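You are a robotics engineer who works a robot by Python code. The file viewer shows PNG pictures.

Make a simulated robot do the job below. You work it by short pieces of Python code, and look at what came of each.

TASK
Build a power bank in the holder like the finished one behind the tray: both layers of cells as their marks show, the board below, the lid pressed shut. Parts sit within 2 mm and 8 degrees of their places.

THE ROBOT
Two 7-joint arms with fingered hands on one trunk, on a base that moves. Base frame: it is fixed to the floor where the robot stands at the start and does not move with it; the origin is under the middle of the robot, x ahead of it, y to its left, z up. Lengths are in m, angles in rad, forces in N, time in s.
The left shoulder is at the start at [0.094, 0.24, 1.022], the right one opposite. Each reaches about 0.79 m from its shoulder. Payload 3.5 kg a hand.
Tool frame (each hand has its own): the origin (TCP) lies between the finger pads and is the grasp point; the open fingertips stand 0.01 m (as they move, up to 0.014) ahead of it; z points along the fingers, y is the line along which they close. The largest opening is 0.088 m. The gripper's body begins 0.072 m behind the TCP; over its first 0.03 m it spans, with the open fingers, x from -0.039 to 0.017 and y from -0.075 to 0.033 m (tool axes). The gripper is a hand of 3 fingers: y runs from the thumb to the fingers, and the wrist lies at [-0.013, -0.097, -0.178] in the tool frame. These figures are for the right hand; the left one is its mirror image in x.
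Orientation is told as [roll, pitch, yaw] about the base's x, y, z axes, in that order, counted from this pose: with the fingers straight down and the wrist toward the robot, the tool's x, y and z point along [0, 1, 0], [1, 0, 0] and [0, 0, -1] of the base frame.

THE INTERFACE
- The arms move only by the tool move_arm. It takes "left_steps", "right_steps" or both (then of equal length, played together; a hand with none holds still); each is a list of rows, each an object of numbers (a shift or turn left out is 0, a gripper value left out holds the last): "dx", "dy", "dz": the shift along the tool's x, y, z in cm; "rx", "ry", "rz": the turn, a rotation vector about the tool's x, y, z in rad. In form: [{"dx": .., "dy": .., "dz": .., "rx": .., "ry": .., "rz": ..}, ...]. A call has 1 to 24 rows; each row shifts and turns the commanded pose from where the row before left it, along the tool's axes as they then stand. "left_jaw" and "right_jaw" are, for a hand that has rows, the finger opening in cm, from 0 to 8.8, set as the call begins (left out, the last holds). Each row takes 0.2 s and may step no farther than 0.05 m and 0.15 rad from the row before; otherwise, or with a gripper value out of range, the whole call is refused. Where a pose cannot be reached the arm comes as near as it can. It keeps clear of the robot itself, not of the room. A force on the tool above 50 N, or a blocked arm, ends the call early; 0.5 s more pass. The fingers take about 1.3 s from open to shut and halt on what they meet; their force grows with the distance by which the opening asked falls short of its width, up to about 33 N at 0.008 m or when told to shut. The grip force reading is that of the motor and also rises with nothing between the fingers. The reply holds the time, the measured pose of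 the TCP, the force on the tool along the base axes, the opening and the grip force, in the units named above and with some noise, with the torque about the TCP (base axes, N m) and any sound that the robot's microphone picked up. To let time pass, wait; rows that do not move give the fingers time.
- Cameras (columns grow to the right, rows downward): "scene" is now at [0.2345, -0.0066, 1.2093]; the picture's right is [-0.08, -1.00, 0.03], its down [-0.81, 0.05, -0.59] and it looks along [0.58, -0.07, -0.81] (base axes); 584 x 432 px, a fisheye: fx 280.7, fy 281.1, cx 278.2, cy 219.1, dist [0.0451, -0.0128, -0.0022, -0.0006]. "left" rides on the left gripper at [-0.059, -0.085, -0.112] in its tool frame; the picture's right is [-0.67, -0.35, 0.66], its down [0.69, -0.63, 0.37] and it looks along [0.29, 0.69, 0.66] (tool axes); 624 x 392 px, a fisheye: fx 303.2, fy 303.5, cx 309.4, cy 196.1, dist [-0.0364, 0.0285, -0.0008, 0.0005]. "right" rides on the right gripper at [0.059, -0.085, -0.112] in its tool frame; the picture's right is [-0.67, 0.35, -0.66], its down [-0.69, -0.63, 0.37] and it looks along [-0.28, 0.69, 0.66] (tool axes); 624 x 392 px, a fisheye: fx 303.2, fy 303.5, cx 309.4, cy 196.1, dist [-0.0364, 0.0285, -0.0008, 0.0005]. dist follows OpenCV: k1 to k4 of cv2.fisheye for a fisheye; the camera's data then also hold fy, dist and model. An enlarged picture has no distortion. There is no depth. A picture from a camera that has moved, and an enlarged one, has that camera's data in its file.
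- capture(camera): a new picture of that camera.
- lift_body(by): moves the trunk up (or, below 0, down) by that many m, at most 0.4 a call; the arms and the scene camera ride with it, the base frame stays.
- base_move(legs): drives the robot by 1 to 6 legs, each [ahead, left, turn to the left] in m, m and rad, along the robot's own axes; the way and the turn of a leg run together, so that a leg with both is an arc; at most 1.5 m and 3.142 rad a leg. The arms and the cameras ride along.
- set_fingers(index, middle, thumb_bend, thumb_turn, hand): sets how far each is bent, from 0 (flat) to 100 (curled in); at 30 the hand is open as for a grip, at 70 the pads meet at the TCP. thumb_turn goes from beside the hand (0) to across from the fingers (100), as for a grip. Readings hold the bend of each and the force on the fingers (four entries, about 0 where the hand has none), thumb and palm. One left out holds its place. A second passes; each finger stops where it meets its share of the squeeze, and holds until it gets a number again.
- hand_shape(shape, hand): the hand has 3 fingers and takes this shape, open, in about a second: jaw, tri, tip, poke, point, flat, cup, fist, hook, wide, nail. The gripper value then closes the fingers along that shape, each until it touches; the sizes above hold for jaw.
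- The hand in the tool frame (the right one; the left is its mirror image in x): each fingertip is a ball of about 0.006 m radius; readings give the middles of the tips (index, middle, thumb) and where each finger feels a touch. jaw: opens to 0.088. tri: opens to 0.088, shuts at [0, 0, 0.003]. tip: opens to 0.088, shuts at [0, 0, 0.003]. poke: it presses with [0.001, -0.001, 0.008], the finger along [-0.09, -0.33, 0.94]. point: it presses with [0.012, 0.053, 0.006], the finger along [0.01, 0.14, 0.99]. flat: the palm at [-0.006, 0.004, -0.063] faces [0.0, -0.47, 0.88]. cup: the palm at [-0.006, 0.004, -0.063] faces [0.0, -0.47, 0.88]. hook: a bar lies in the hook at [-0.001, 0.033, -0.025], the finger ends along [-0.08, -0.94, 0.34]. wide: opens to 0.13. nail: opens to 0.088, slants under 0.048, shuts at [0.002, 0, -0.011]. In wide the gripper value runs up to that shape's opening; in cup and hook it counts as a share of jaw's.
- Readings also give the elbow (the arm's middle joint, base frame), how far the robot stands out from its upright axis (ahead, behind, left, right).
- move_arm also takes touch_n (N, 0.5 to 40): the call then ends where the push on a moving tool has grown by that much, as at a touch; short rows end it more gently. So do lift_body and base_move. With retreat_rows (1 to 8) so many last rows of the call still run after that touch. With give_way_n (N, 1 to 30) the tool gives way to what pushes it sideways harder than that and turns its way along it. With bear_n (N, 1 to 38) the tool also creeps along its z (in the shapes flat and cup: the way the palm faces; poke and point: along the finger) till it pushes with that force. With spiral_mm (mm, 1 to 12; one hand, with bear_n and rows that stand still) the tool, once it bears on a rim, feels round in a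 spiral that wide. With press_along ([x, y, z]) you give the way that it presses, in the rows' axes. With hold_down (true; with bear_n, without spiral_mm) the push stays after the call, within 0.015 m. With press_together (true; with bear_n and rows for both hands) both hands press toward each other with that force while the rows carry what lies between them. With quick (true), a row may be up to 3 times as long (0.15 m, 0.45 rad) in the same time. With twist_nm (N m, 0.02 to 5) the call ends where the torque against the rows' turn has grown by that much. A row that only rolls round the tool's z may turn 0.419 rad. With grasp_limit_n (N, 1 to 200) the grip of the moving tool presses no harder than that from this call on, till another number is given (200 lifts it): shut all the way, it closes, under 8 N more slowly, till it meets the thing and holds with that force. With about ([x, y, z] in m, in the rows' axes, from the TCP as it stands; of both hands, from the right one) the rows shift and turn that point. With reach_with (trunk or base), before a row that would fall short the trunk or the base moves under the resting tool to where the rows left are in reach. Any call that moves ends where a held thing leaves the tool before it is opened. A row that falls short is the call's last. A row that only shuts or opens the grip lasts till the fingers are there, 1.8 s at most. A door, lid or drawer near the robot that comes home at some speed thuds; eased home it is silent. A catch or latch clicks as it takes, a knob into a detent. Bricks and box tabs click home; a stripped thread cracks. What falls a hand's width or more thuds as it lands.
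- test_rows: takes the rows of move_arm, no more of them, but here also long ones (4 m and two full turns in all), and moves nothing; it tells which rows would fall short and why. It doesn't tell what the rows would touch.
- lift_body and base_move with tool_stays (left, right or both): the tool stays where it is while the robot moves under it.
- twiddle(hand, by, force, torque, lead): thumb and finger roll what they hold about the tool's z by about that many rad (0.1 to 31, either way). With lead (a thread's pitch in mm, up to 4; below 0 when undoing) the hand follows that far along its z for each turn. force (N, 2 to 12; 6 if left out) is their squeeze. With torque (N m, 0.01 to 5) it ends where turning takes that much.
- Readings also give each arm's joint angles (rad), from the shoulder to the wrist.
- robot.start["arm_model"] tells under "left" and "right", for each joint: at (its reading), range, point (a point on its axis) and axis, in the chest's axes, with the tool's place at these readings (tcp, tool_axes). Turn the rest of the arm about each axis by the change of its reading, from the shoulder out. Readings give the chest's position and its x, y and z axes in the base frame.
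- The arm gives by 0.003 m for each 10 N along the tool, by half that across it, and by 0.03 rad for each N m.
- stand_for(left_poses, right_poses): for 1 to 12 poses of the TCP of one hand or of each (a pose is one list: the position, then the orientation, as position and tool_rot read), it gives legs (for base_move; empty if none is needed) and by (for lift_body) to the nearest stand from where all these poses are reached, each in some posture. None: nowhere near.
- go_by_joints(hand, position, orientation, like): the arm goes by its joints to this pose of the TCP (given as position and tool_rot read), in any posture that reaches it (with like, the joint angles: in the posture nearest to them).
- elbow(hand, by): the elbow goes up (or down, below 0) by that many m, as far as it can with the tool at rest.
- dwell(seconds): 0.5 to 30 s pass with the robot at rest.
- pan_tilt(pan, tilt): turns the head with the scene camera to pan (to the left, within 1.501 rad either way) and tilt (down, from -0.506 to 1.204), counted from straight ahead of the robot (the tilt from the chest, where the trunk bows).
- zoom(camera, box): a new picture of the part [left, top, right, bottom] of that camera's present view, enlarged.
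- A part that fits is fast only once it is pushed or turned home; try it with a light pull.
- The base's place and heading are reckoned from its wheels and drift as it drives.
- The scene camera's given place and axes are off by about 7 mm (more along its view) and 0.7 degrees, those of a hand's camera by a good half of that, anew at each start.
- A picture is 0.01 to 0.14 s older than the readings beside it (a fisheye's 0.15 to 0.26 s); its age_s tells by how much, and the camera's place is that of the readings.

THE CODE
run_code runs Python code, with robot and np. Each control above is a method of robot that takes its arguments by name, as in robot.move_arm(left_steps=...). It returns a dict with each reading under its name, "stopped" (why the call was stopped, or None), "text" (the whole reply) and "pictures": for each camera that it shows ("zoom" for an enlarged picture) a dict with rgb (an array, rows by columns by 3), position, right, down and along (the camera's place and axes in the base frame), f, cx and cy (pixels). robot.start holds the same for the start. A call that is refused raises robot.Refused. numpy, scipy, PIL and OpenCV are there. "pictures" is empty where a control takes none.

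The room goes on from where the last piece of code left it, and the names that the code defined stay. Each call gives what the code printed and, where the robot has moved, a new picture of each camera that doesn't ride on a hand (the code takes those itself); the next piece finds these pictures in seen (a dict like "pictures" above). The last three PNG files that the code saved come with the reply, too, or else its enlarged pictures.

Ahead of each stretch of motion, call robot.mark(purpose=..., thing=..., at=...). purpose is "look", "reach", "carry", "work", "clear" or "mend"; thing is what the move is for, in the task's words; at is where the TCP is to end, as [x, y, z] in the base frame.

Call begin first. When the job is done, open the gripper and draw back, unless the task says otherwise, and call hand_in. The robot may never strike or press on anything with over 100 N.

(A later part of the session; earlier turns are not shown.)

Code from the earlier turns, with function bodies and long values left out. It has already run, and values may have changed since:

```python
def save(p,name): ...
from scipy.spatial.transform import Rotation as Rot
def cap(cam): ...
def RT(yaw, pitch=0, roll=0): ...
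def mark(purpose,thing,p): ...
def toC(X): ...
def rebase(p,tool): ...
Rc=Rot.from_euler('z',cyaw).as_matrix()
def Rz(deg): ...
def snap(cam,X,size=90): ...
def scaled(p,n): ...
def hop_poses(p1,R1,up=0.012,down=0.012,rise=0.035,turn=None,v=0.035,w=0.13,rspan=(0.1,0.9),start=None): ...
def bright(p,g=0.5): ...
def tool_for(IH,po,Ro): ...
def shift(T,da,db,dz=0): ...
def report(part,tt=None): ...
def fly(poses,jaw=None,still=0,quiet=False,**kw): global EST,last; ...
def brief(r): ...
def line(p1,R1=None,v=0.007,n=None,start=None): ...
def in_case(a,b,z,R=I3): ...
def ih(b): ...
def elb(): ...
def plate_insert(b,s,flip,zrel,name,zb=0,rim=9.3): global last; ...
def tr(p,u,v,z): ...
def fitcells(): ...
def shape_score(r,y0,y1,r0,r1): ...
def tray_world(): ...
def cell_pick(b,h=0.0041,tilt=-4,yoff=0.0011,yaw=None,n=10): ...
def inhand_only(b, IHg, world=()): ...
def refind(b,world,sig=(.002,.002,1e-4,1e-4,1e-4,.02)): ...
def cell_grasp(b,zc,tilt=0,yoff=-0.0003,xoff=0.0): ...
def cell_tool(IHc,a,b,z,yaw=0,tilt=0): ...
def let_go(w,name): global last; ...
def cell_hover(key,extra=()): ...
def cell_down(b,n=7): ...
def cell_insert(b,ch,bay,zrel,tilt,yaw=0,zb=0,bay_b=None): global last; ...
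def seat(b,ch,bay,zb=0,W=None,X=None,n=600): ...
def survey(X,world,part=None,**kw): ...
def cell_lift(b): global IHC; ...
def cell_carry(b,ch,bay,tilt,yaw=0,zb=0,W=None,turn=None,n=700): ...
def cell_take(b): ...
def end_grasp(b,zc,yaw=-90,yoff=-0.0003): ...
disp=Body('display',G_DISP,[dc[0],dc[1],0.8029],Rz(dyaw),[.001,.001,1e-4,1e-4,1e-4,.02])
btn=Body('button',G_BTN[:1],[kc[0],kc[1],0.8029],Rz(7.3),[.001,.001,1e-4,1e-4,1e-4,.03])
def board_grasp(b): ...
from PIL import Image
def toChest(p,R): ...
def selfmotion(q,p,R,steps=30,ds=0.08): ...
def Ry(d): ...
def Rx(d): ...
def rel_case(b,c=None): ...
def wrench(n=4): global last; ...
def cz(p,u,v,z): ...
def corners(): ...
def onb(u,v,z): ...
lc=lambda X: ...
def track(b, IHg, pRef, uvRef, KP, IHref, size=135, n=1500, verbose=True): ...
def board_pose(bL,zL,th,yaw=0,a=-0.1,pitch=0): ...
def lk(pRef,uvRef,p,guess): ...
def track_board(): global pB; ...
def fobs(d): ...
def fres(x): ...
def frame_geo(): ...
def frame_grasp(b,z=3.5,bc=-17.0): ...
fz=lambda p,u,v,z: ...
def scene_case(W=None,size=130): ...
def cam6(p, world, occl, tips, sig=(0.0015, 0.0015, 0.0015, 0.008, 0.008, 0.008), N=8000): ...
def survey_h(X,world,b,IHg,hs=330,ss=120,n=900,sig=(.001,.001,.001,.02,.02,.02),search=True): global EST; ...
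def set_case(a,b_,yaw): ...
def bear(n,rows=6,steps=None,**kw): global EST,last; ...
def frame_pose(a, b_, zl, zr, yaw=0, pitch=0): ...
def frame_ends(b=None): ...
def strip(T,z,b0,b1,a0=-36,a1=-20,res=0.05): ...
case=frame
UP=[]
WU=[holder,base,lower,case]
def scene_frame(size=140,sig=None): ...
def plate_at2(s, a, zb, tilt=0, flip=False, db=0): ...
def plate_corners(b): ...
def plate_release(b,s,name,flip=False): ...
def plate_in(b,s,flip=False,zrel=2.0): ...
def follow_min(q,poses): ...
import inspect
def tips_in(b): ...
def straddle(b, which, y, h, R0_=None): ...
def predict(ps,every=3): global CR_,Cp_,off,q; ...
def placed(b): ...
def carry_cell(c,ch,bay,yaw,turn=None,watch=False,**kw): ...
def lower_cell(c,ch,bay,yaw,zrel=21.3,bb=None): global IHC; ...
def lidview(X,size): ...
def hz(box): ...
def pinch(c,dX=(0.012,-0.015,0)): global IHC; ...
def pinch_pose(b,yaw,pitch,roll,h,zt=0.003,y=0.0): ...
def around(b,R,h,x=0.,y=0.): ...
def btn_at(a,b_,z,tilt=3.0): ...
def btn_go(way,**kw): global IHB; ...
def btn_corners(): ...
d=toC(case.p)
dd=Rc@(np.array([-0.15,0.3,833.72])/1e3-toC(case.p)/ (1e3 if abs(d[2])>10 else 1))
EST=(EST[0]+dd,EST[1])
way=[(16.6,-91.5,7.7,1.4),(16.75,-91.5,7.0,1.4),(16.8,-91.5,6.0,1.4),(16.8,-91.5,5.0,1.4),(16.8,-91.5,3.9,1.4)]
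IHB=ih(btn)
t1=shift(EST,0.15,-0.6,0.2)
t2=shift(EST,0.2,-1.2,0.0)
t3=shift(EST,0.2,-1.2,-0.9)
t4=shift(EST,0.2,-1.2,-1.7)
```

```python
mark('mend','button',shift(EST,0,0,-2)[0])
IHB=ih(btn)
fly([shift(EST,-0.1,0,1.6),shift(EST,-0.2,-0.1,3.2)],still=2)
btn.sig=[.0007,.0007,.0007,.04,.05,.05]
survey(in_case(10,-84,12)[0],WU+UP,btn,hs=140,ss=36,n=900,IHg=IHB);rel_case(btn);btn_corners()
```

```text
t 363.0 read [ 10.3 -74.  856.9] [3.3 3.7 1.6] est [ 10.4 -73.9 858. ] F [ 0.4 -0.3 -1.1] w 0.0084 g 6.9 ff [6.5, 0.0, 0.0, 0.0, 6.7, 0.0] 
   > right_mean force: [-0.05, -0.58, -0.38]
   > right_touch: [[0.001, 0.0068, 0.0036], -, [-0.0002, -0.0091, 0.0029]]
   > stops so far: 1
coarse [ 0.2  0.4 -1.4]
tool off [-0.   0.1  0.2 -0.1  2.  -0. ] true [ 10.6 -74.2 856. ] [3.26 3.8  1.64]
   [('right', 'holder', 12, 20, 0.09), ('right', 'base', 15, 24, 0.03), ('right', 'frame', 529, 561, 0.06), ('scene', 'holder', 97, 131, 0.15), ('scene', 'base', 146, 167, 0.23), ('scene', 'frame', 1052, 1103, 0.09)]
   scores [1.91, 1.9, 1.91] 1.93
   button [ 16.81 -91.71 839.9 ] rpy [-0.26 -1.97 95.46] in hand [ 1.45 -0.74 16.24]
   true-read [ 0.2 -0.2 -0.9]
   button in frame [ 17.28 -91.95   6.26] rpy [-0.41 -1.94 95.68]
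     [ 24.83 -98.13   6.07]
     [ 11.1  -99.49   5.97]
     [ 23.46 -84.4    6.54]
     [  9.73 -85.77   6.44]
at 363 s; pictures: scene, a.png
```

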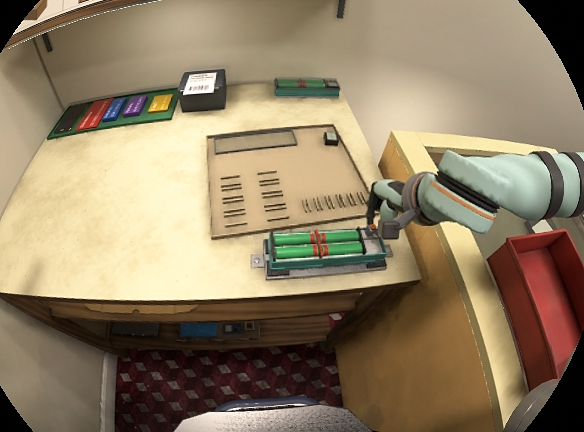

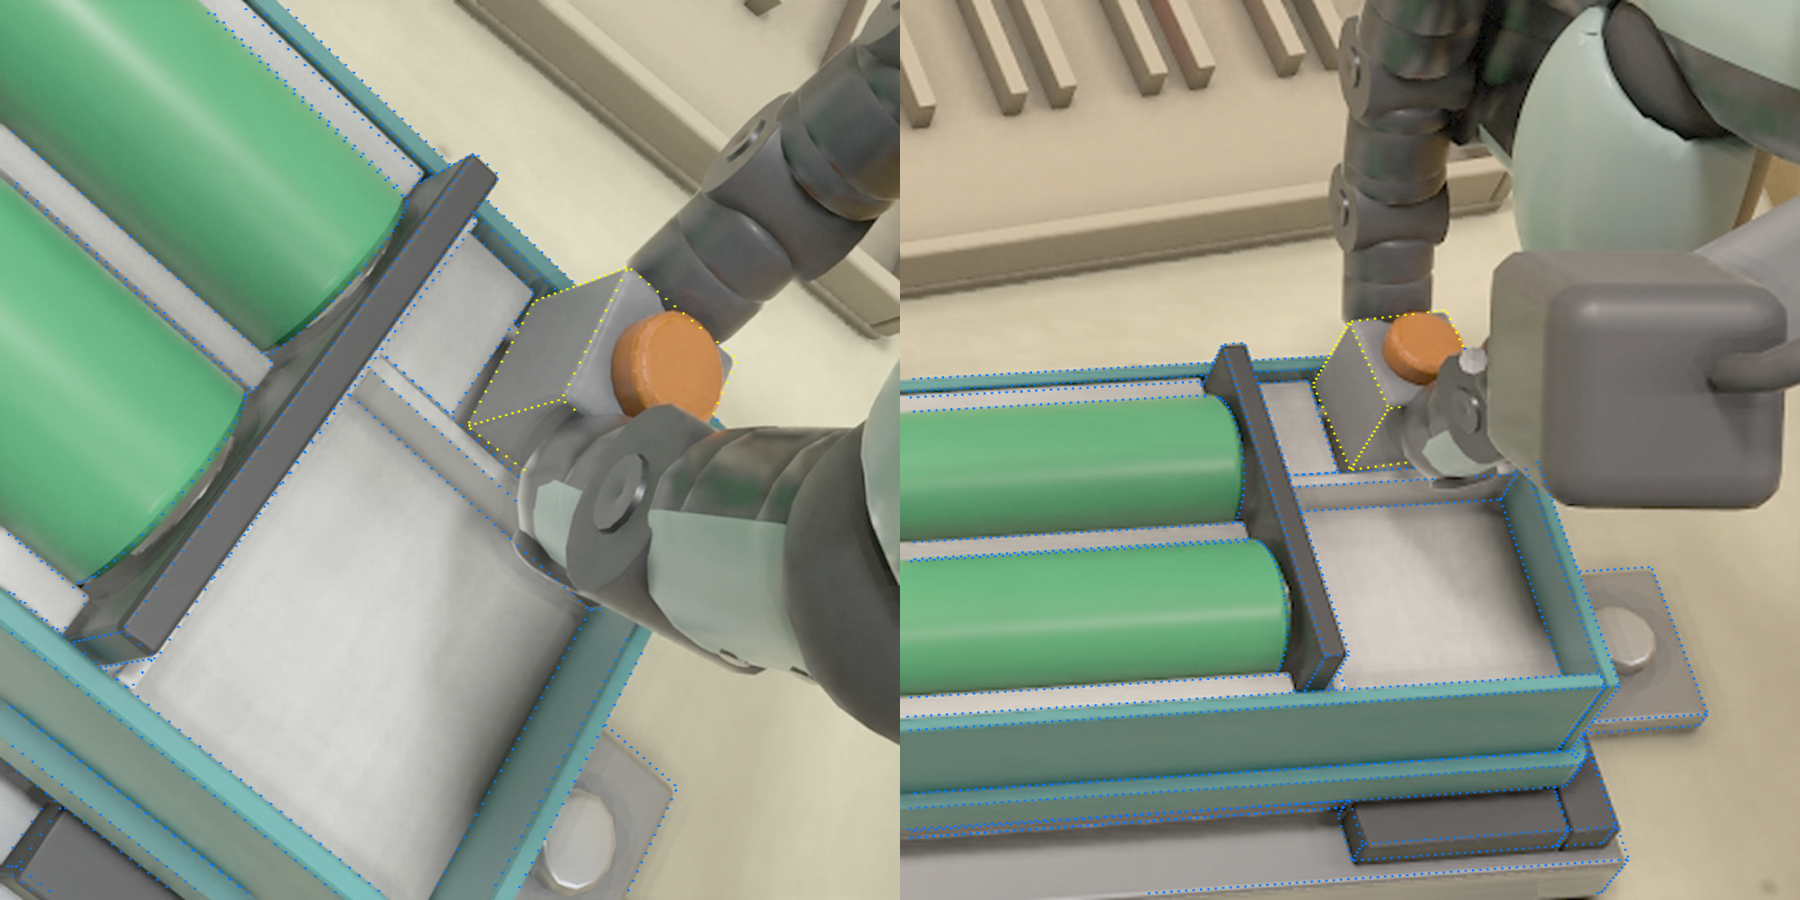

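```python
IHB=ih(btn)
pc=btn.p.copy()
def turned(deg,d=(0,0,0)):
    R=Rz(deg);return pc+R@(EST[0]-pc)+Rc@np.array(d)/1e3,R@EST[1]
fly([turned(-2.6,(0,0,0.2)),turned(-5.2,(0,0,0.2))],still=3)
btn.sig=[.0005,.0005,.0005,.03,.03,.04]
survey(in_case(10,-84,12)[0],WU+UP,btn,hs=140,ss=36,n=900,IHg=IHB);rel_case(btn);btn_corners()
```

```text
t 364.1 read [ 10.2 -73.8 857.1] [-1.9  3.8  1.6] est [ 10.4 -74.3 856.2] F [-0.   0.1 -0.1] w 0.0088 g 6.7 ff [6.9, 0.1, 0.0, 0.1, 6.9, 0.1] 
   > right_mean force: [0.11, 0.07, -0.49]
   > right_touch: [[0.0011, 0.0061, 0.0028], -, [0.0011, -0.0077, 0.0027]]
   > stops so far: 1
coarse [-0.2  0.5  0.5]
tool off [ 0.  -0.1 -0.1 -0.7  1.   0.5] true [ 10.2 -74.1 856.6] [-1.91  3.86  1.6 ]
   [('right', 'holder', 7, 17, 0.03), ('right', 'base', 22, 27, 0.02), ('right', 'frame', 514, 552, 0.06), ('scene', 'holder', 101, 131, 0.14), ('scene', 'base', 148, 167, 0.23), ('scene', 'frame', 1053, 1105, 0.08)]
   scores [1.79, 1.79, 1.79] 1.8
   button [ 17.16 -91.45 840.06] rpy [-2.27 -1.23 89.19] in hand [ 1.53 -0.12 16.67]
   true-read [ 0.  -0.3 -0.5]
   button in frame [ 17.63 -91.69   6.42] rpy [-2.43 -1.22 89.4 ]
     [ 24.46 -98.66   6.56]
     [ 10.67 -98.51   5.98]
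     [ 24.6  -84.87   6.86]
     [ 10.81 -84.71   6.27]
at 364 s; pictures: scene, a.png
```

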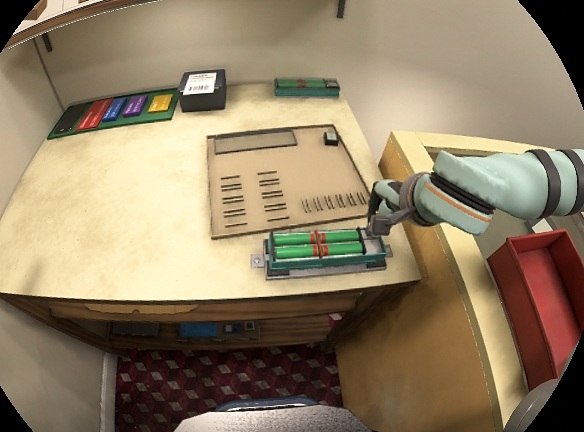

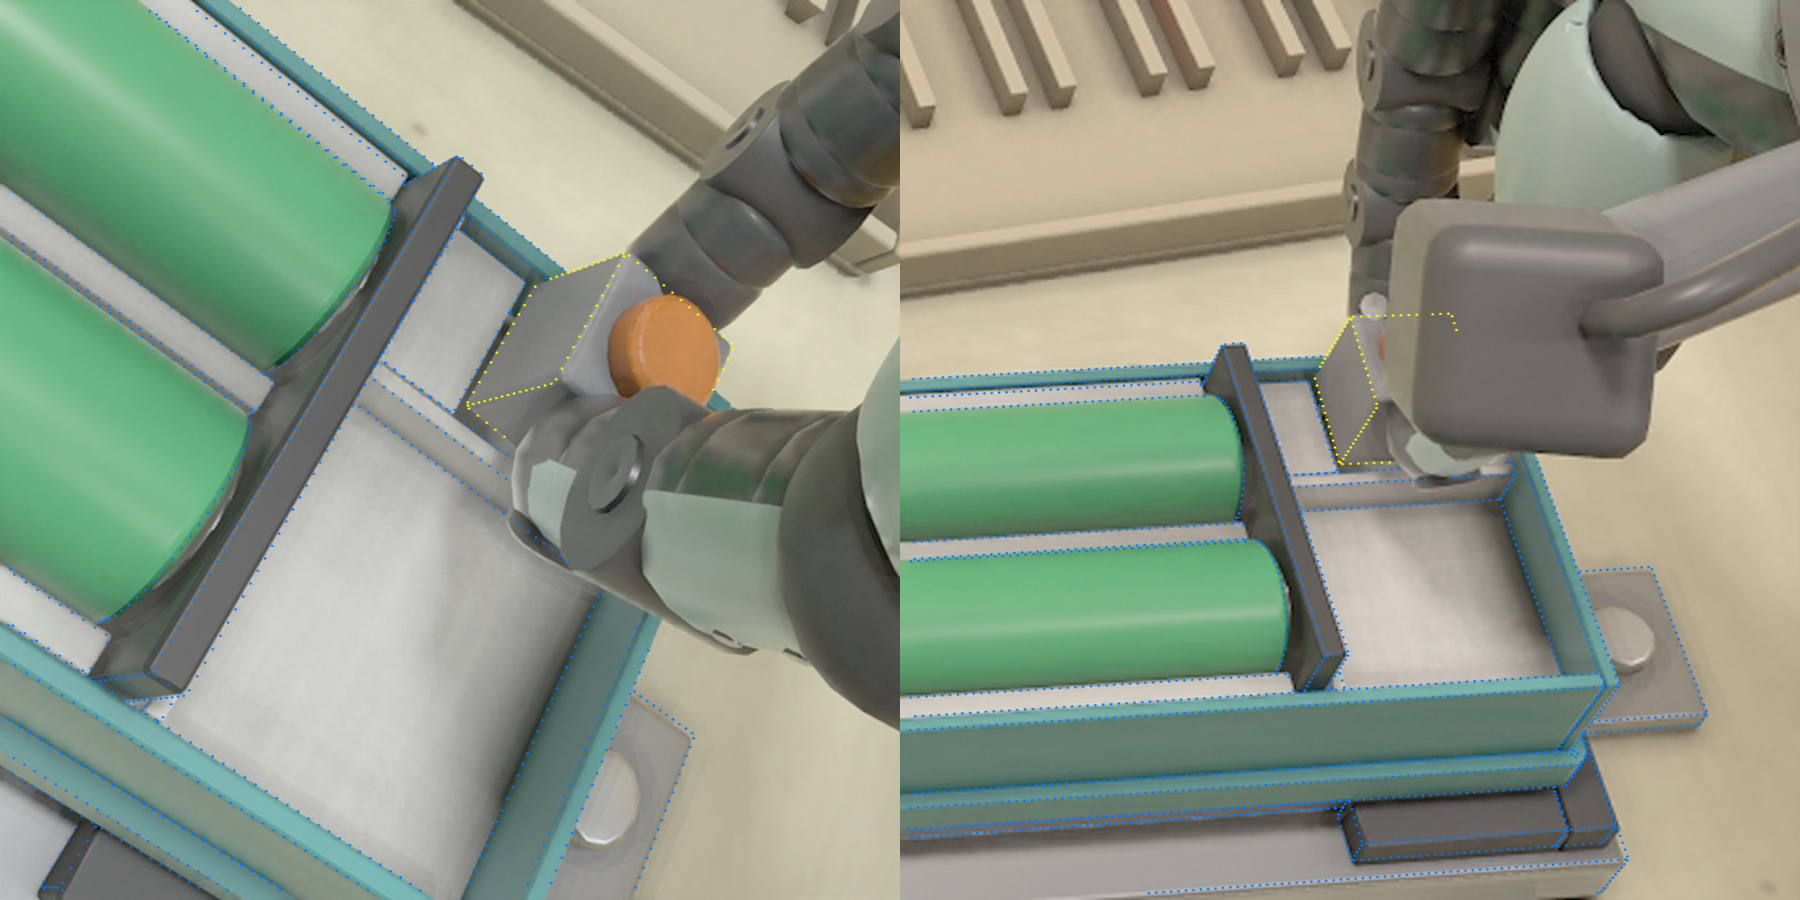

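```python
mark('carry','button',shift(EST,0,0,-3)[0])
IHB=ih(btn)
fly([shift(EST,-0.1,-0.1,-0.9),shift(EST,-0.2,-0.15,-1.8),shift(EST,-0.2,-0.15,-2.6),shift(EST,-0.2,-0.15,-3.2)],touch_n=2,still=2)
survey(in_case(10,-84,12)[0],WU+UP,btn,hs=140,ss=36,n=900,IHg=IHB);rel_case(btn);btn_corners()
```

```text
t 365.4 read [ 10.4 -73.7 856. ] [-1.9  3.8  1.6] est [ 10.4 -74.  855.5] F [1.  0.  0.9] w 0.0087 g 6.9 ff [7.3, 0.0, 0.0, 0.0, 7.2, 0.0] STOP stopped in row 4 (right hand): the force on the tool changed by as much as was asked; the 
   > right_touch: [[0.0014, 0.007, 0.0028], -, [0.0018, -0.0086, 0.0029]]
   > stops so far: 1
coarse [-0.3  0.1 -0.6]
tool off [-0.   0.   0.1 -0.8  0.6  0.7] true [ 10.2 -74.  855. ] [-1.87  3.89  1.56]
   [('right', 'holder', 10, 17, 0.03), ('right', 'base', 22, 27, 0.02), ('right', 'frame', 509, 537, 0.06), ('scene', 'holder', 100, 131, 0.11), ('scene', 'base', 151, 165, 0.19), ('scene', 'frame', 1035, 1088, 0.08)]
   scores [1.66, 1.66, 1.66] 1.77
   button [ 17.22 -91.91 838.07] rpy [-0.5   0.54 89.61] in hand [ 0.98  0.03 16.95]
   true-read [-0.2 -0.3 -1. ]
   button in frame [ 17.7  -92.14   4.43] rpy [-0.66  0.56 89.82]
     [ 24.58 -99.06   4.58]
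     [ 10.78 -99.02   4.42]
     [ 24.62 -85.26   4.44]
     [ 10.82 -85.22   4.28]
at 365 s; pictures: scene, a.png
```

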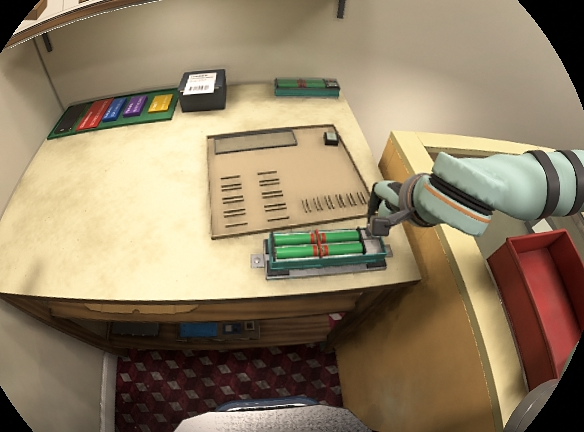

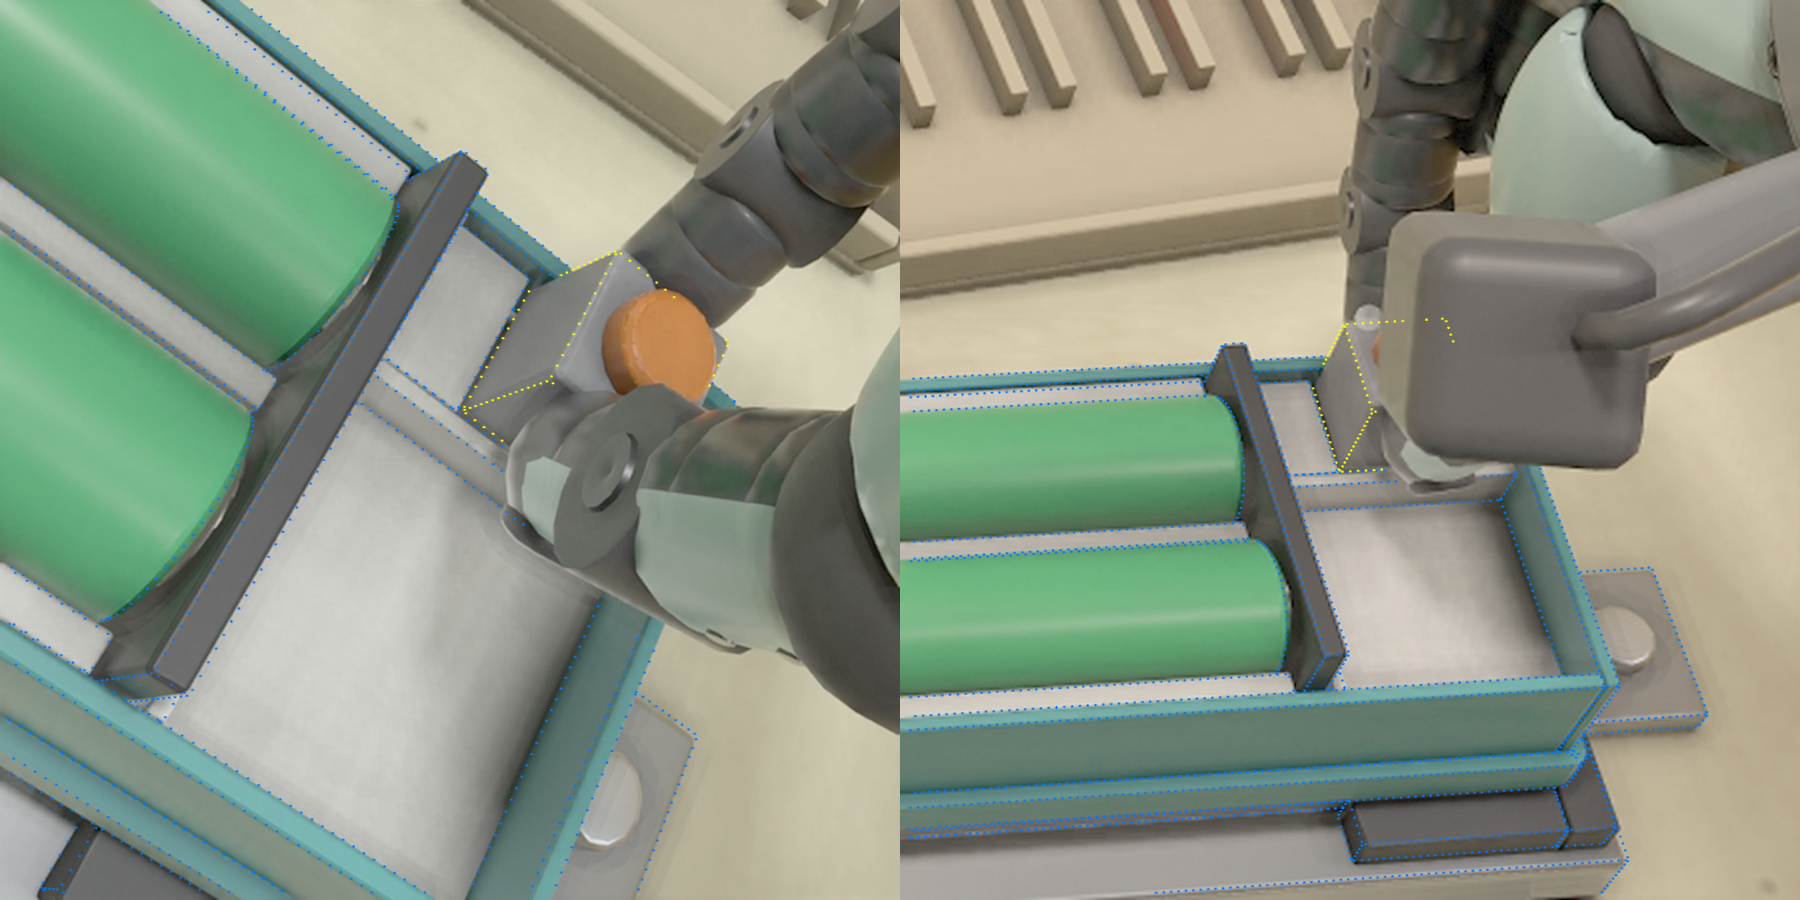

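```python
IHB=ih(btn)
fly([shift(EST,-0.1,0.1,-0.8),shift(EST,-0.1,0.1,-1.6)],touch_n=3,still=3)
survey(in_case(10,-84,12)[0],WU+UP,btn,hs=140,ss=36,n=900,IHg=IHB);rel_case(btn);btn_corners()
```

```text
t 366.6 read [ 10.4 -73.3 855.6] [-1.9  3.8  1.6] est [ 10.1 -73.9 853.4] F [ 0.6 -0.9  4. ] w 0.0087 g 6.6 ff [7.5, 0.1, 0.0, 0.0, 7.3, 0.0] 
   > right_mean force: [0.76, -0.14, 2.63]
   > right_touch: [[0.0007, 0.0071, 0.0022], -, [0.0004, -0.0072, 0.0033]]
   > stops so far: 1
coarse [0.1 0.1 0.2]
tool off [-0.1  0.1  0.2  0.5  0.1  0.3] true [ 10.2 -73.6 854.5] [-1.86  3.9   1.58]
   [('right', 'holder', 10, 18, 0.05), ('right', 'base', 22, 26, 0.03), ('right', 'frame', 496, 528, 0.06), ('scene', 'holder', 100, 131, 0.1), ('scene', 'base', 149, 165, 0.16), ('scene', 'frame', 1033, 1086, 0.07)]
   scores [1.63, 1.68, 1.66] 1.93
   button [ 16.8  -91.74 837.3 ] rpy [ 4.67  0.35 87.28] in hand [ 0.67 -0.42 17.24]
   true-read [-0.2 -0.3 -1.1]
   button in frame [ 17.28 -91.97   3.66] rpy [ 4.51  0.36 87.49]
     [ 23.85 -99.17   3.16]
     [ 10.11 -98.56   4.25]
     [ 24.46 -85.39   3.07]
     [ 10.71 -84.78   4.16]
at 367 s; pictures: scene, a.png
```

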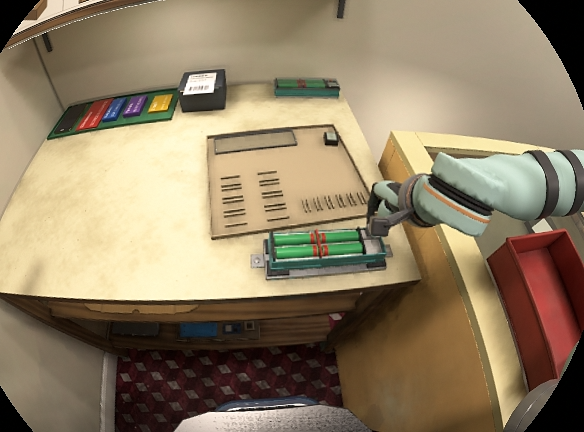

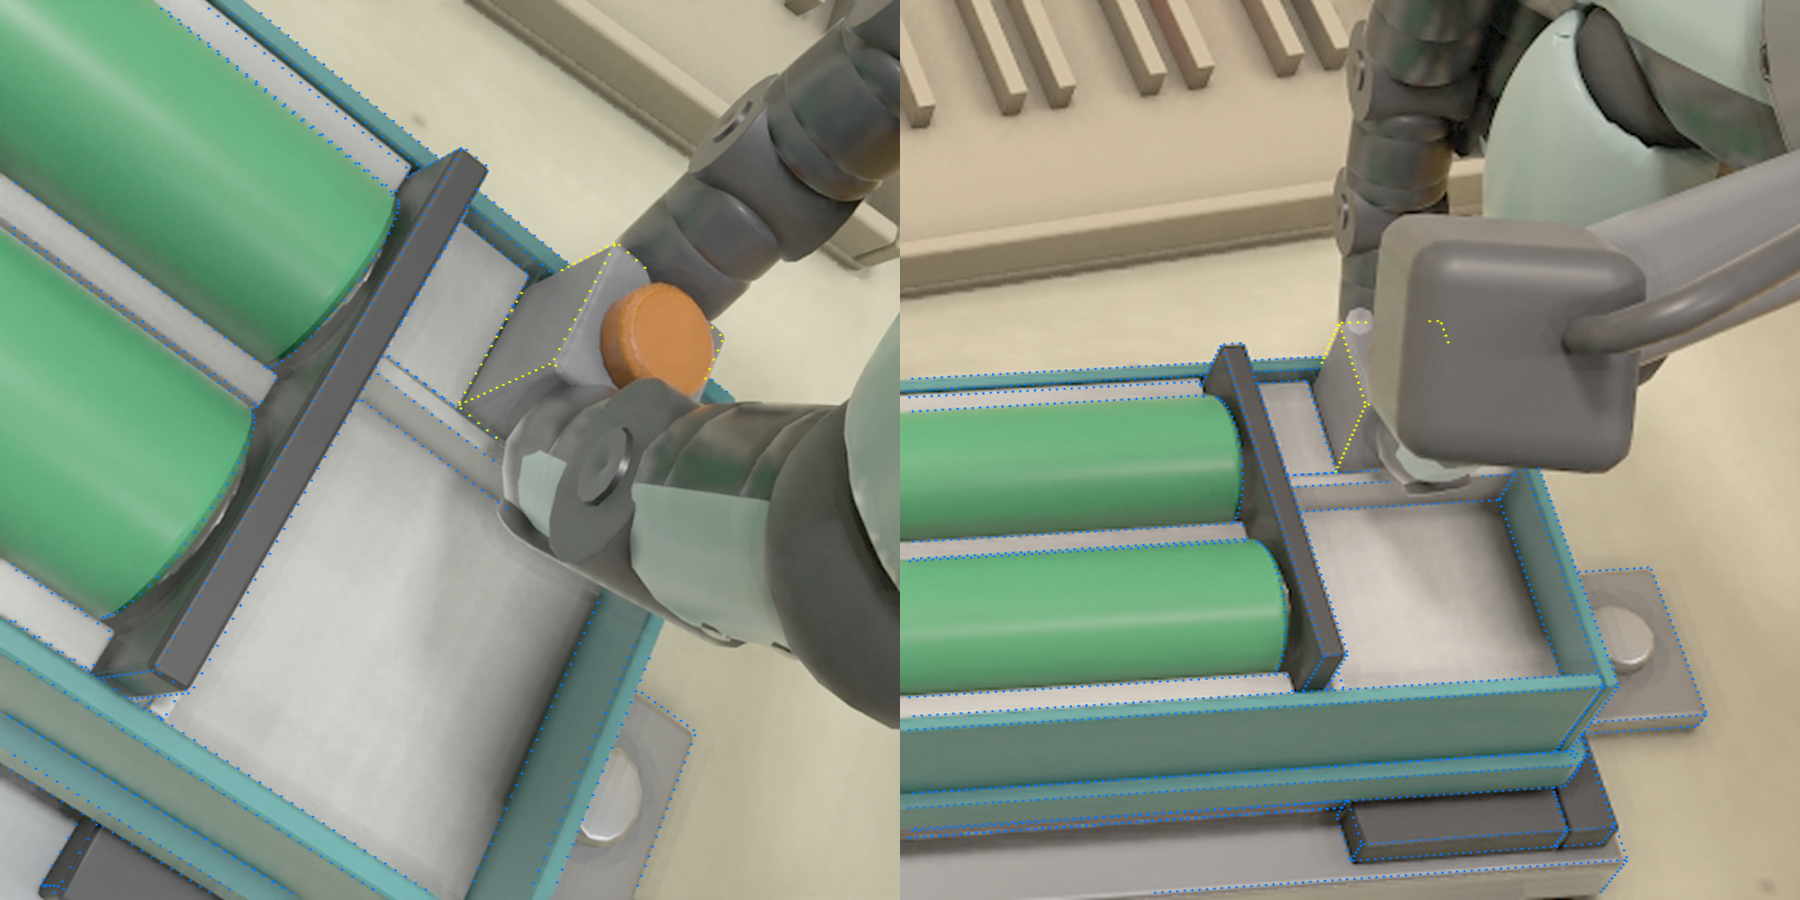

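```python
mark('mend','button',shift(EST,1,-0.4,-2)[0])
IHB=(np.array([0.0011,-0.0009,0.0156]),ih(btn)[1])
fly([shift(EST,0.1,0,1.5),shift(EST,0.8,-0.3,1.6),shift(EST,1.2,-0.45,1.2),shift(EST,1.2,-0.45,0.2),shift(EST,1.1,-0.45,-0.8),shift(EST,1.0,-0.45,-1.8)],still=3)
btn.sig=[.0003,.0003,.0003,.04,.04,.04]
survey(in_case(10,-84,12)[0],WU+UP,btn,hs=140,ss=36,n=900,IHg=IHB);rel_case(btn);btn_corners()
```

```text
t 368.5 read [ 11.5 -73.8 852.3] [-1.8  3.8  1.5] est [ 11.2 -74.  852.7] F [-1.6 -0.1 -0.6] w 0.0088 g 7.1 ff [5.9, 0.0, 0.0, 0.0, 7.6, 0.0] 
   > right_mean force: [-1.36, -1.45, 0.21]
   > right_touch: [[0.0008, 0.006, 0.0026], -, [0.0009, -0.0082, 0.0022]]
   > stops so far: 1
coarse [-0.4 -0.5 -0.4]
tool off [-0.1  0.2  0.3 -0.6 -0.2 -0.4] true [ 10.8 -74.4 851.8] [-1.88  3.89  1.55]
   [('right', 'holder', 10, 16, 0.05), ('right', 'base', 21, 26, 0.02), ('right', 'frame', 472, 501, 0.06), ('scene', 'holder', 95, 131, 0.18), ('scene', 'base', 156, 174, 0.18), ('scene', 'frame', 1033, 1080, 0.08)]
   scores [1.46, 1.46, 1.46] 1.41
   button [ 17.18 -91.95 835.89] rpy [ 1.41  0.45 87.66] in hand [ 1.29 -0.74 16.06]
   true-read [-0.6 -0.6 -0.5]
   button in frame [ 17.67 -92.18   2.24] rpy [ 1.25  0.46 87.87]
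     [ 24.31 -99.33   2.15]
     [ 10.52 -98.82   2.45]
     [ 24.82 -85.54   2.04]
     [ 11.03 -85.03   2.34]
at 369 s; pictures: scene, a.png
```

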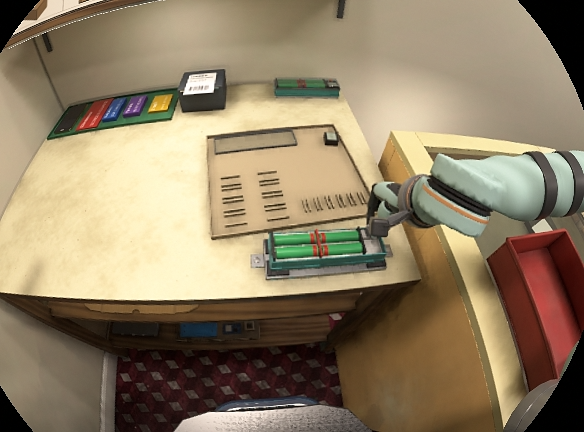

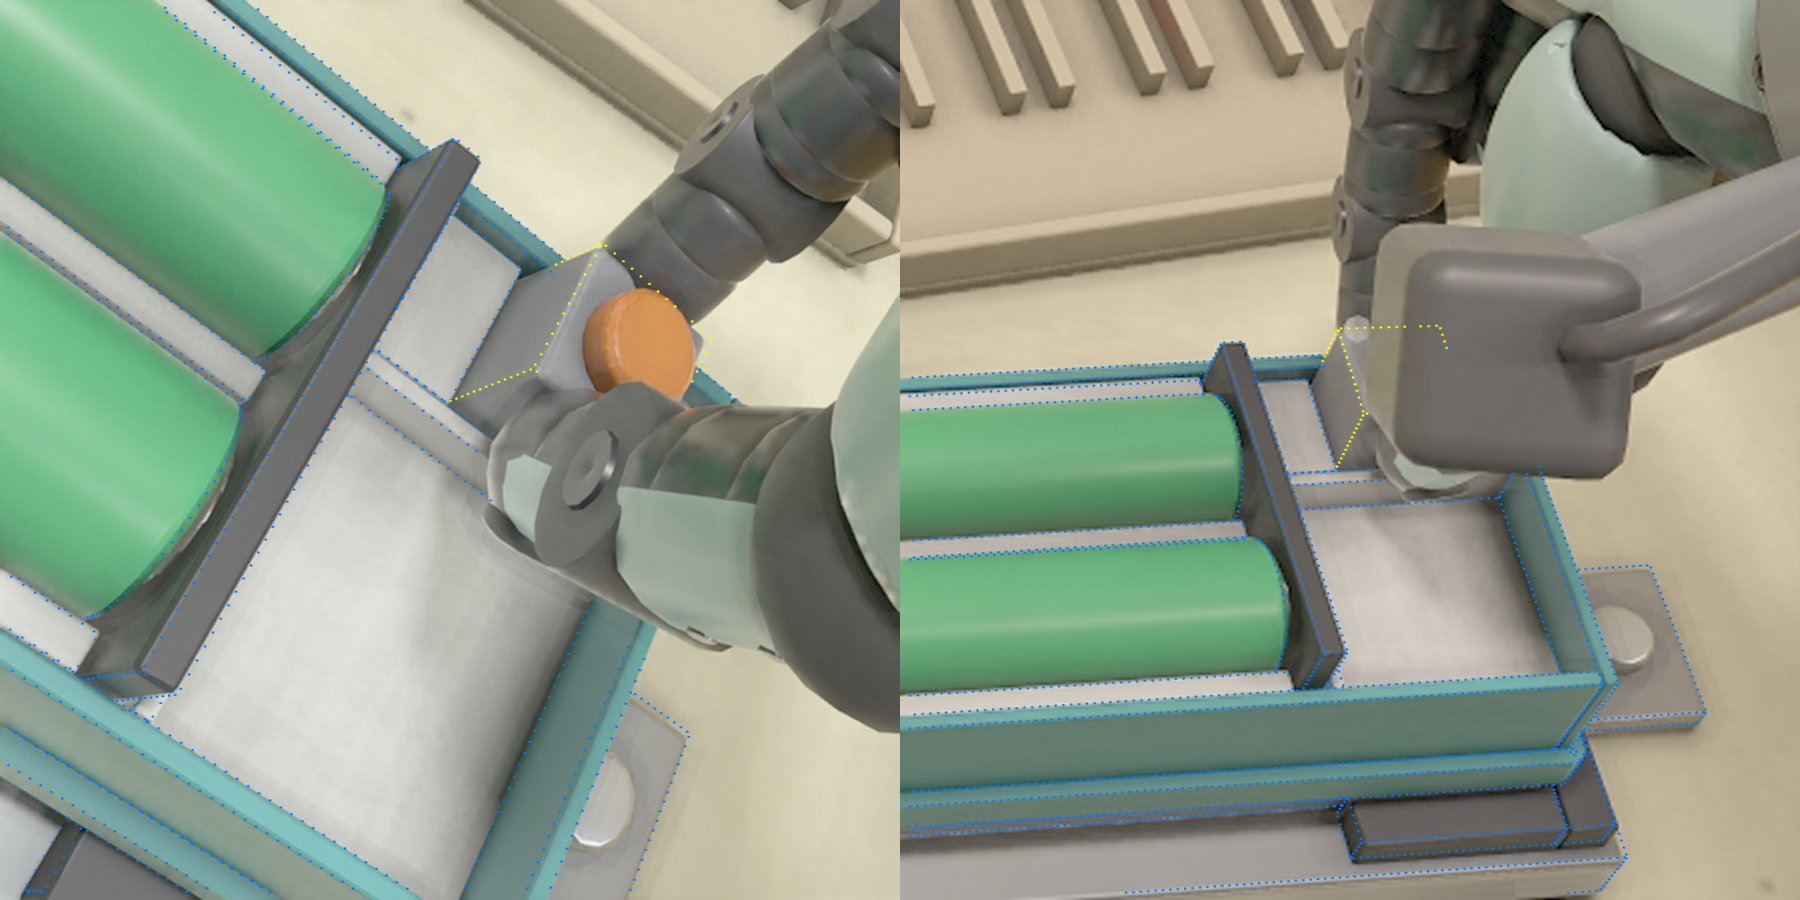

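```python
let_go(2.3,'button')
btn.p,btn.R=btn_at(16.8,-91.5,0,0);btn.sig=[.0005,.0005,.0005,.02,.02,.03]
survey(in_case(10,-84,12)[0],WU+UP+[btn],hs=140,ss=36,n=900);rel_case(btn)
```

```text
t 370.2 read [ 12.  -73.7 852.2] [-1.9  3.8  1.6] est [ 10.8 -74.4 851.8] F [-0.2 -0.8 -0.3] w 0.0198 g 0.0 ff [0.1, 0.0, 0.0, 0.0, 0.0, 0.0] 
   > right_mean force: [-0.35, -0.21, 0.07]
   > stops so far: 1
coarse [ 0.2 -0.1 -0. ]
tool off [-0.1  0.1  0.1  0.1 -0.5 -0.4] true [ 11.4 -74.3 851.7] [-1.9   3.86  1.56]
   [('right', 'holder', 9, 16, 0.03), ('right', 'frame', 491, 522, 0.06), ('right', 'button', 60, 64, 0.09), ('scene', 'holder', 97, 131, 0.19), ('scene', 'base', 145, 167, 0.21), ('scene', 'frame', 1009, 1081, 0.09), ('scene', 'button', 33, 62, 0.15)]
   button [ 16.03 -91.09 833.2 ] rpy [ 0.6   0.44 89.25] sd [0.28 0.23 0.38] [0.67 0.75 0.61]
   true-read [-0.6 -0.6 -0.5]
   button in frame [ 16.52 -91.33  -0.44] rpy [ 0.44  0.46 89.46]
at 370 s; pictures: scene, a.png
```

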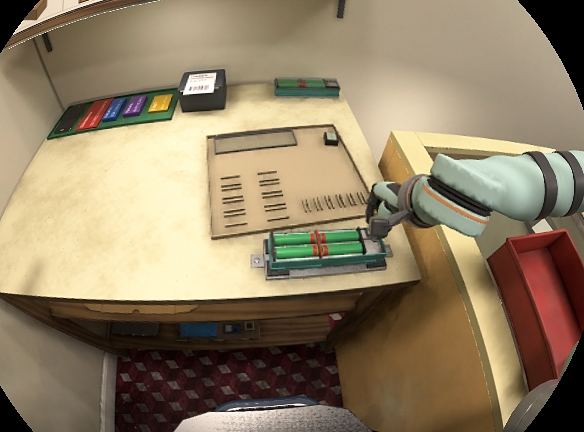

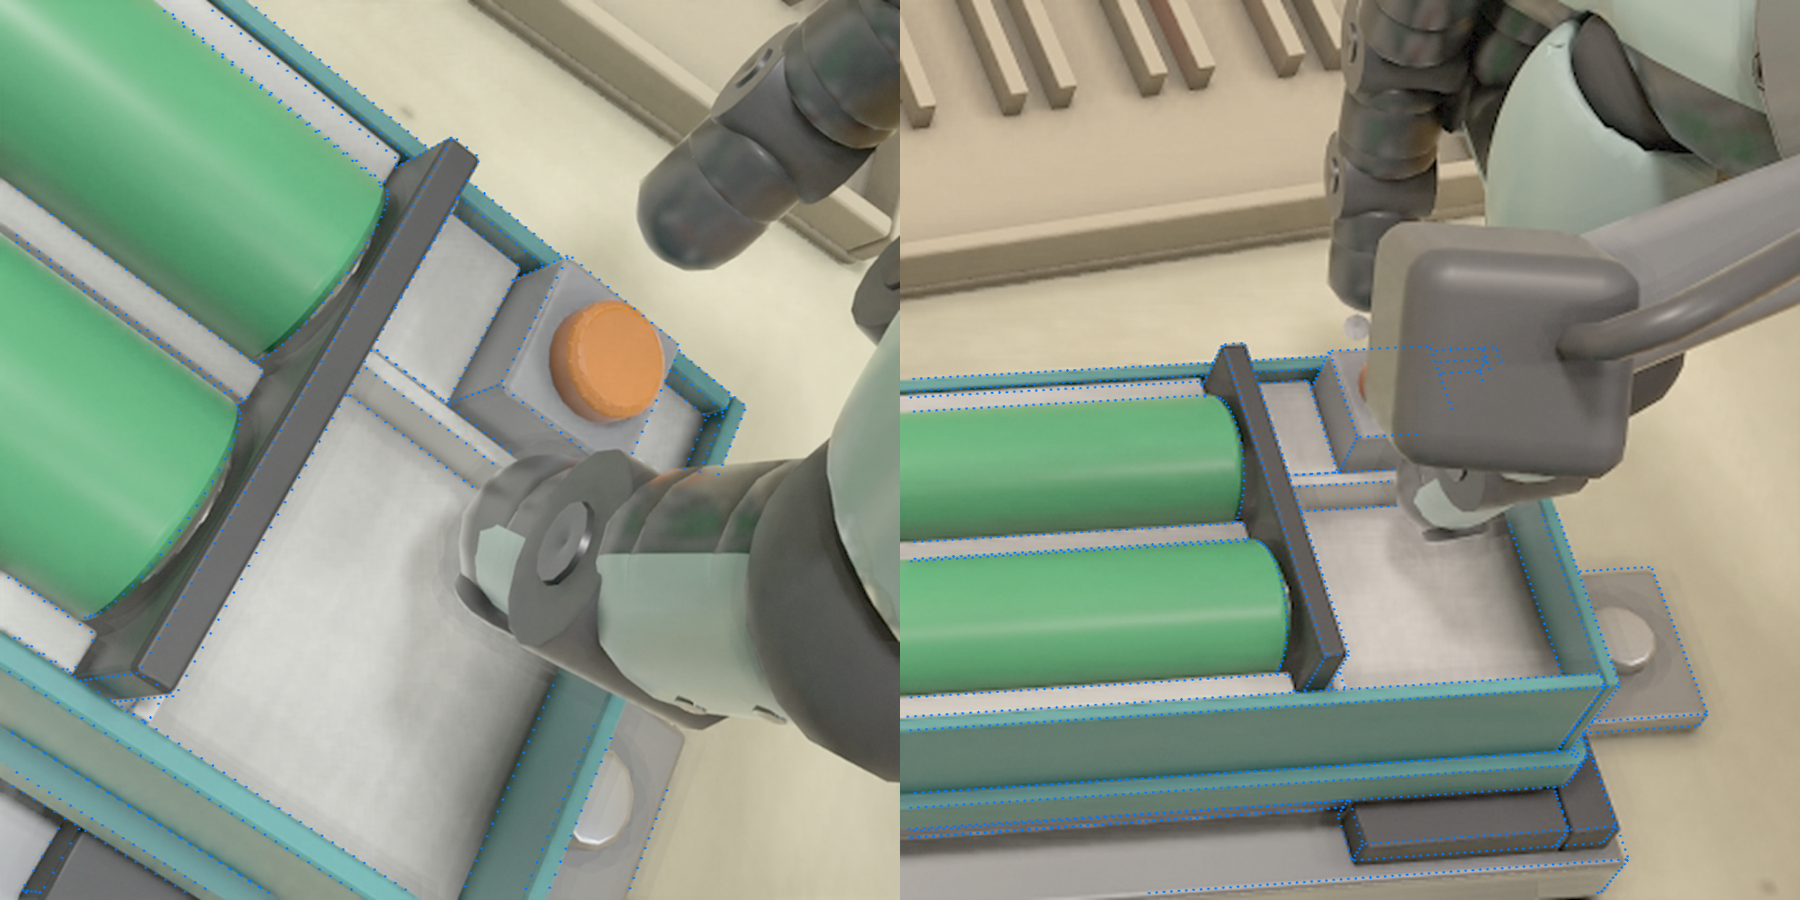

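```python
placed(btn)
print(Rot.from_matrix(disp.R).as_euler('xyz',degrees=True))
R=RT(-4.2);tg=(disp.p+[0,0,0.0143+0.003]-R@np.array([-0.001,0,0]),R);hv=(tg[0]+[0,0,0.02],R)
up=(EST[0]+[0.002,0,0.019],EST[1])
ps=hop_poses(*hv,up=0.0,down=0.008,rise=0.008,v=0.035,start=up);o=predict(line(*up,v=0.011)+ps+[tg],3)
mark('reach','display',tg[0])
fly(line(*up,v=0.011),quiet=True)
last=robot.hand_shape(shape='jaw',hand='right')
fly(ps,jaw=4.4,still=3);print(elb(),last['right_fingertips'])
survey(disp.p+[0,0,0.012],[disp],hs=170,ss=50,n=800)
def tips3(b):
    for nm,t in zip(('index','middle','thumb'),np.array(last['right_fingertips'])): print('    ',nm,(b.R.T@(EST[0]+EST[1]@t-b.p)*1e3).round(2))
tips3(disp)
```

```text
[-0.0015  0.     -4.1893]
0 -2.0 [ 2.09  1.45 -1.81  2.44 -2.46  1.35 -1.88] [-0.163 -0.345  1.143] [-0.077 -0.09   1.044]
3 -2.0 [ 2.13  1.44 -1.79  2.37 -2.39  1.34 -1.95] [-0.162 -0.342  1.149] [-0.059 -0.088  1.06 ]
6 -3.0 [ 2.08  1.27 -1.78  2.   -2.29  1.23 -2.08] [-0.123 -0.31   1.143] [ 0.031 -0.082  1.059]
9 -4.0 [ 2.02  1.07 -1.75  1.57 -2.16  1.12 -2.27] [-0.082 -0.265  1.124] [ 0.123 -0.076  1.052]
12 -4.0 [ 1.93  0.86 -1.72  1.15 -2.04  1.03 -2.46] [-0.05  -0.216  1.089] [ 0.191 -0.071  1.03 ]
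14 -4.0 [ 1.88  0.84 -1.73  1.14 -2.07  0.98 -2.41] [-0.047 -0.214  1.075] [ 0.191 -0.071  1.002]
t 375.1 read [293.9 -63.8 841. ] [-4.2 -0.2  0.2] est [292.  -65.3 840.3] F [-0.4  0.1 -0.1] w 0.0438 g 0.1 ff [0.0, 0.1, 0.0, 0.0, 0.1, 0.1] 
   > right_mean force: [-0.38, 0.23, 0.1]
   > stops so far: 1
[-0.048  -0.2133  1.0836] [[0.0057, 0.0278, 0.0032], [-0.0086, 0.0282, 0.0033], [0.0, -0.0282, 0.0036]]
coarse [ 4.2  1.5 -0.7]
tool off [-0.4 -0.   0.8 10.3  1.8  2.7] true [296.5 -63.4 840.5] [-4.05  0.14  0.58]
   [('right', 'display', 265, 287, 0.14), ('scene', 'display', 300, 316, 0.19)]
   true-read [ 2.6  0.4 -0.5]
     index [32.12  9.04 34.25]
     middle [32.56 -5.26 34.  ]
     thumb [-23.86   3.2   33.93]
at 375 s; pictures: scene, a.png
```

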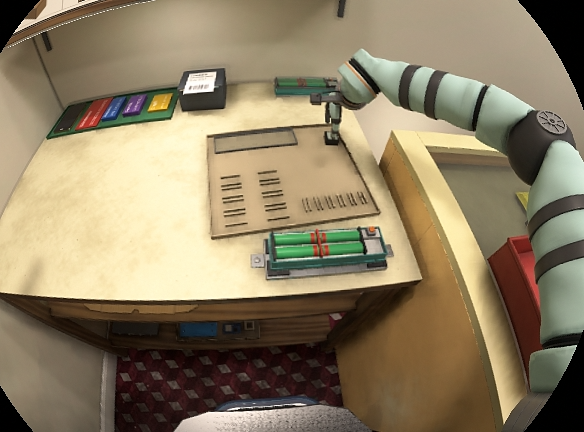

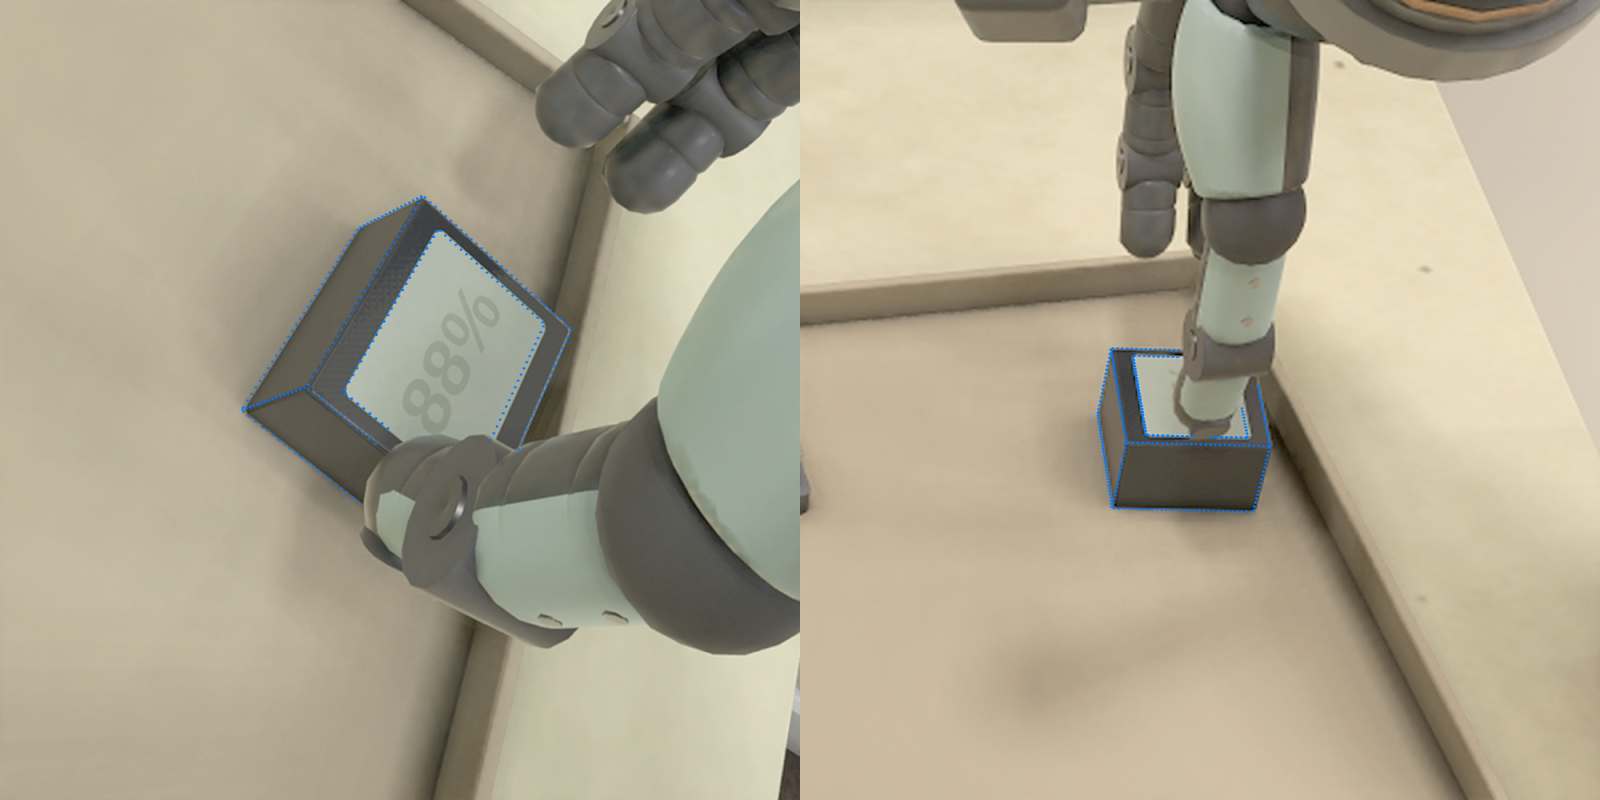

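```python
w=rebase(cap('right'),EST);save(w,'b.png')
LS=[bright(scaled(snap('scene',np.array([0.292+0.0,v_,0.81]),46),1000),0.55) for v_ in (0.185,0.11,0.035)]
R=RT(-4.2)
def around3(b,R,h,y=1.0,x=0.):
    T=np.array(last['right_fingertips']);m=np.array([0,((T[0,1]+T[1,1])/2+T[2,1])/2,T[:,2].mean()])
    return b.p+b.R@np.array([x,y,h])/1e3-R@m,R
ta=around3(disp,R,27);tb=around3(disp,R,16.0)
fly(line(*ta,v=0.006)+line(*tb,v=0.005,start=ta),still=2,touch_n=3)
im=Image.open('b.png').copy()
survey(disp.p+[0,0,0.012],[disp],hs=170,ss=50,n=800);tips3(disp);im.save('b.png')
```

```text
t 377.1 read [289.  -65.9 823.7] [-4.2 -0.1 -0.4] est [292.1 -65.3 822.4] F [ 0.1 -0.7 -0.2] w 0.0438 g 0.1 ff [0.0, 0.0, 0.0, 0.1, 0.0, 0.0] 
   > right_mean force: [0.5, 0.09, 0.28]
   > stops so far: 1
coarse [ 1.8  0.2 -1. ]
tool off [-0.4  0.1  0.6  6.7  1.2  2.8] true [292.5 -65.4 822.4] [-4.04  0.1   0.38]
   [('right', 'display', 311, 337, 0.11), ('scene', 'display', 233, 242, 0.16)]
   true-read [ 3.5  0.5 -1.3]
     index [28.24  6.76 16.15]
     middle [28.68 -7.54 15.95]
     thumb [-27.75   0.92  15.8 ]
at 377 s; pictures: scene, a.png, b.png
```

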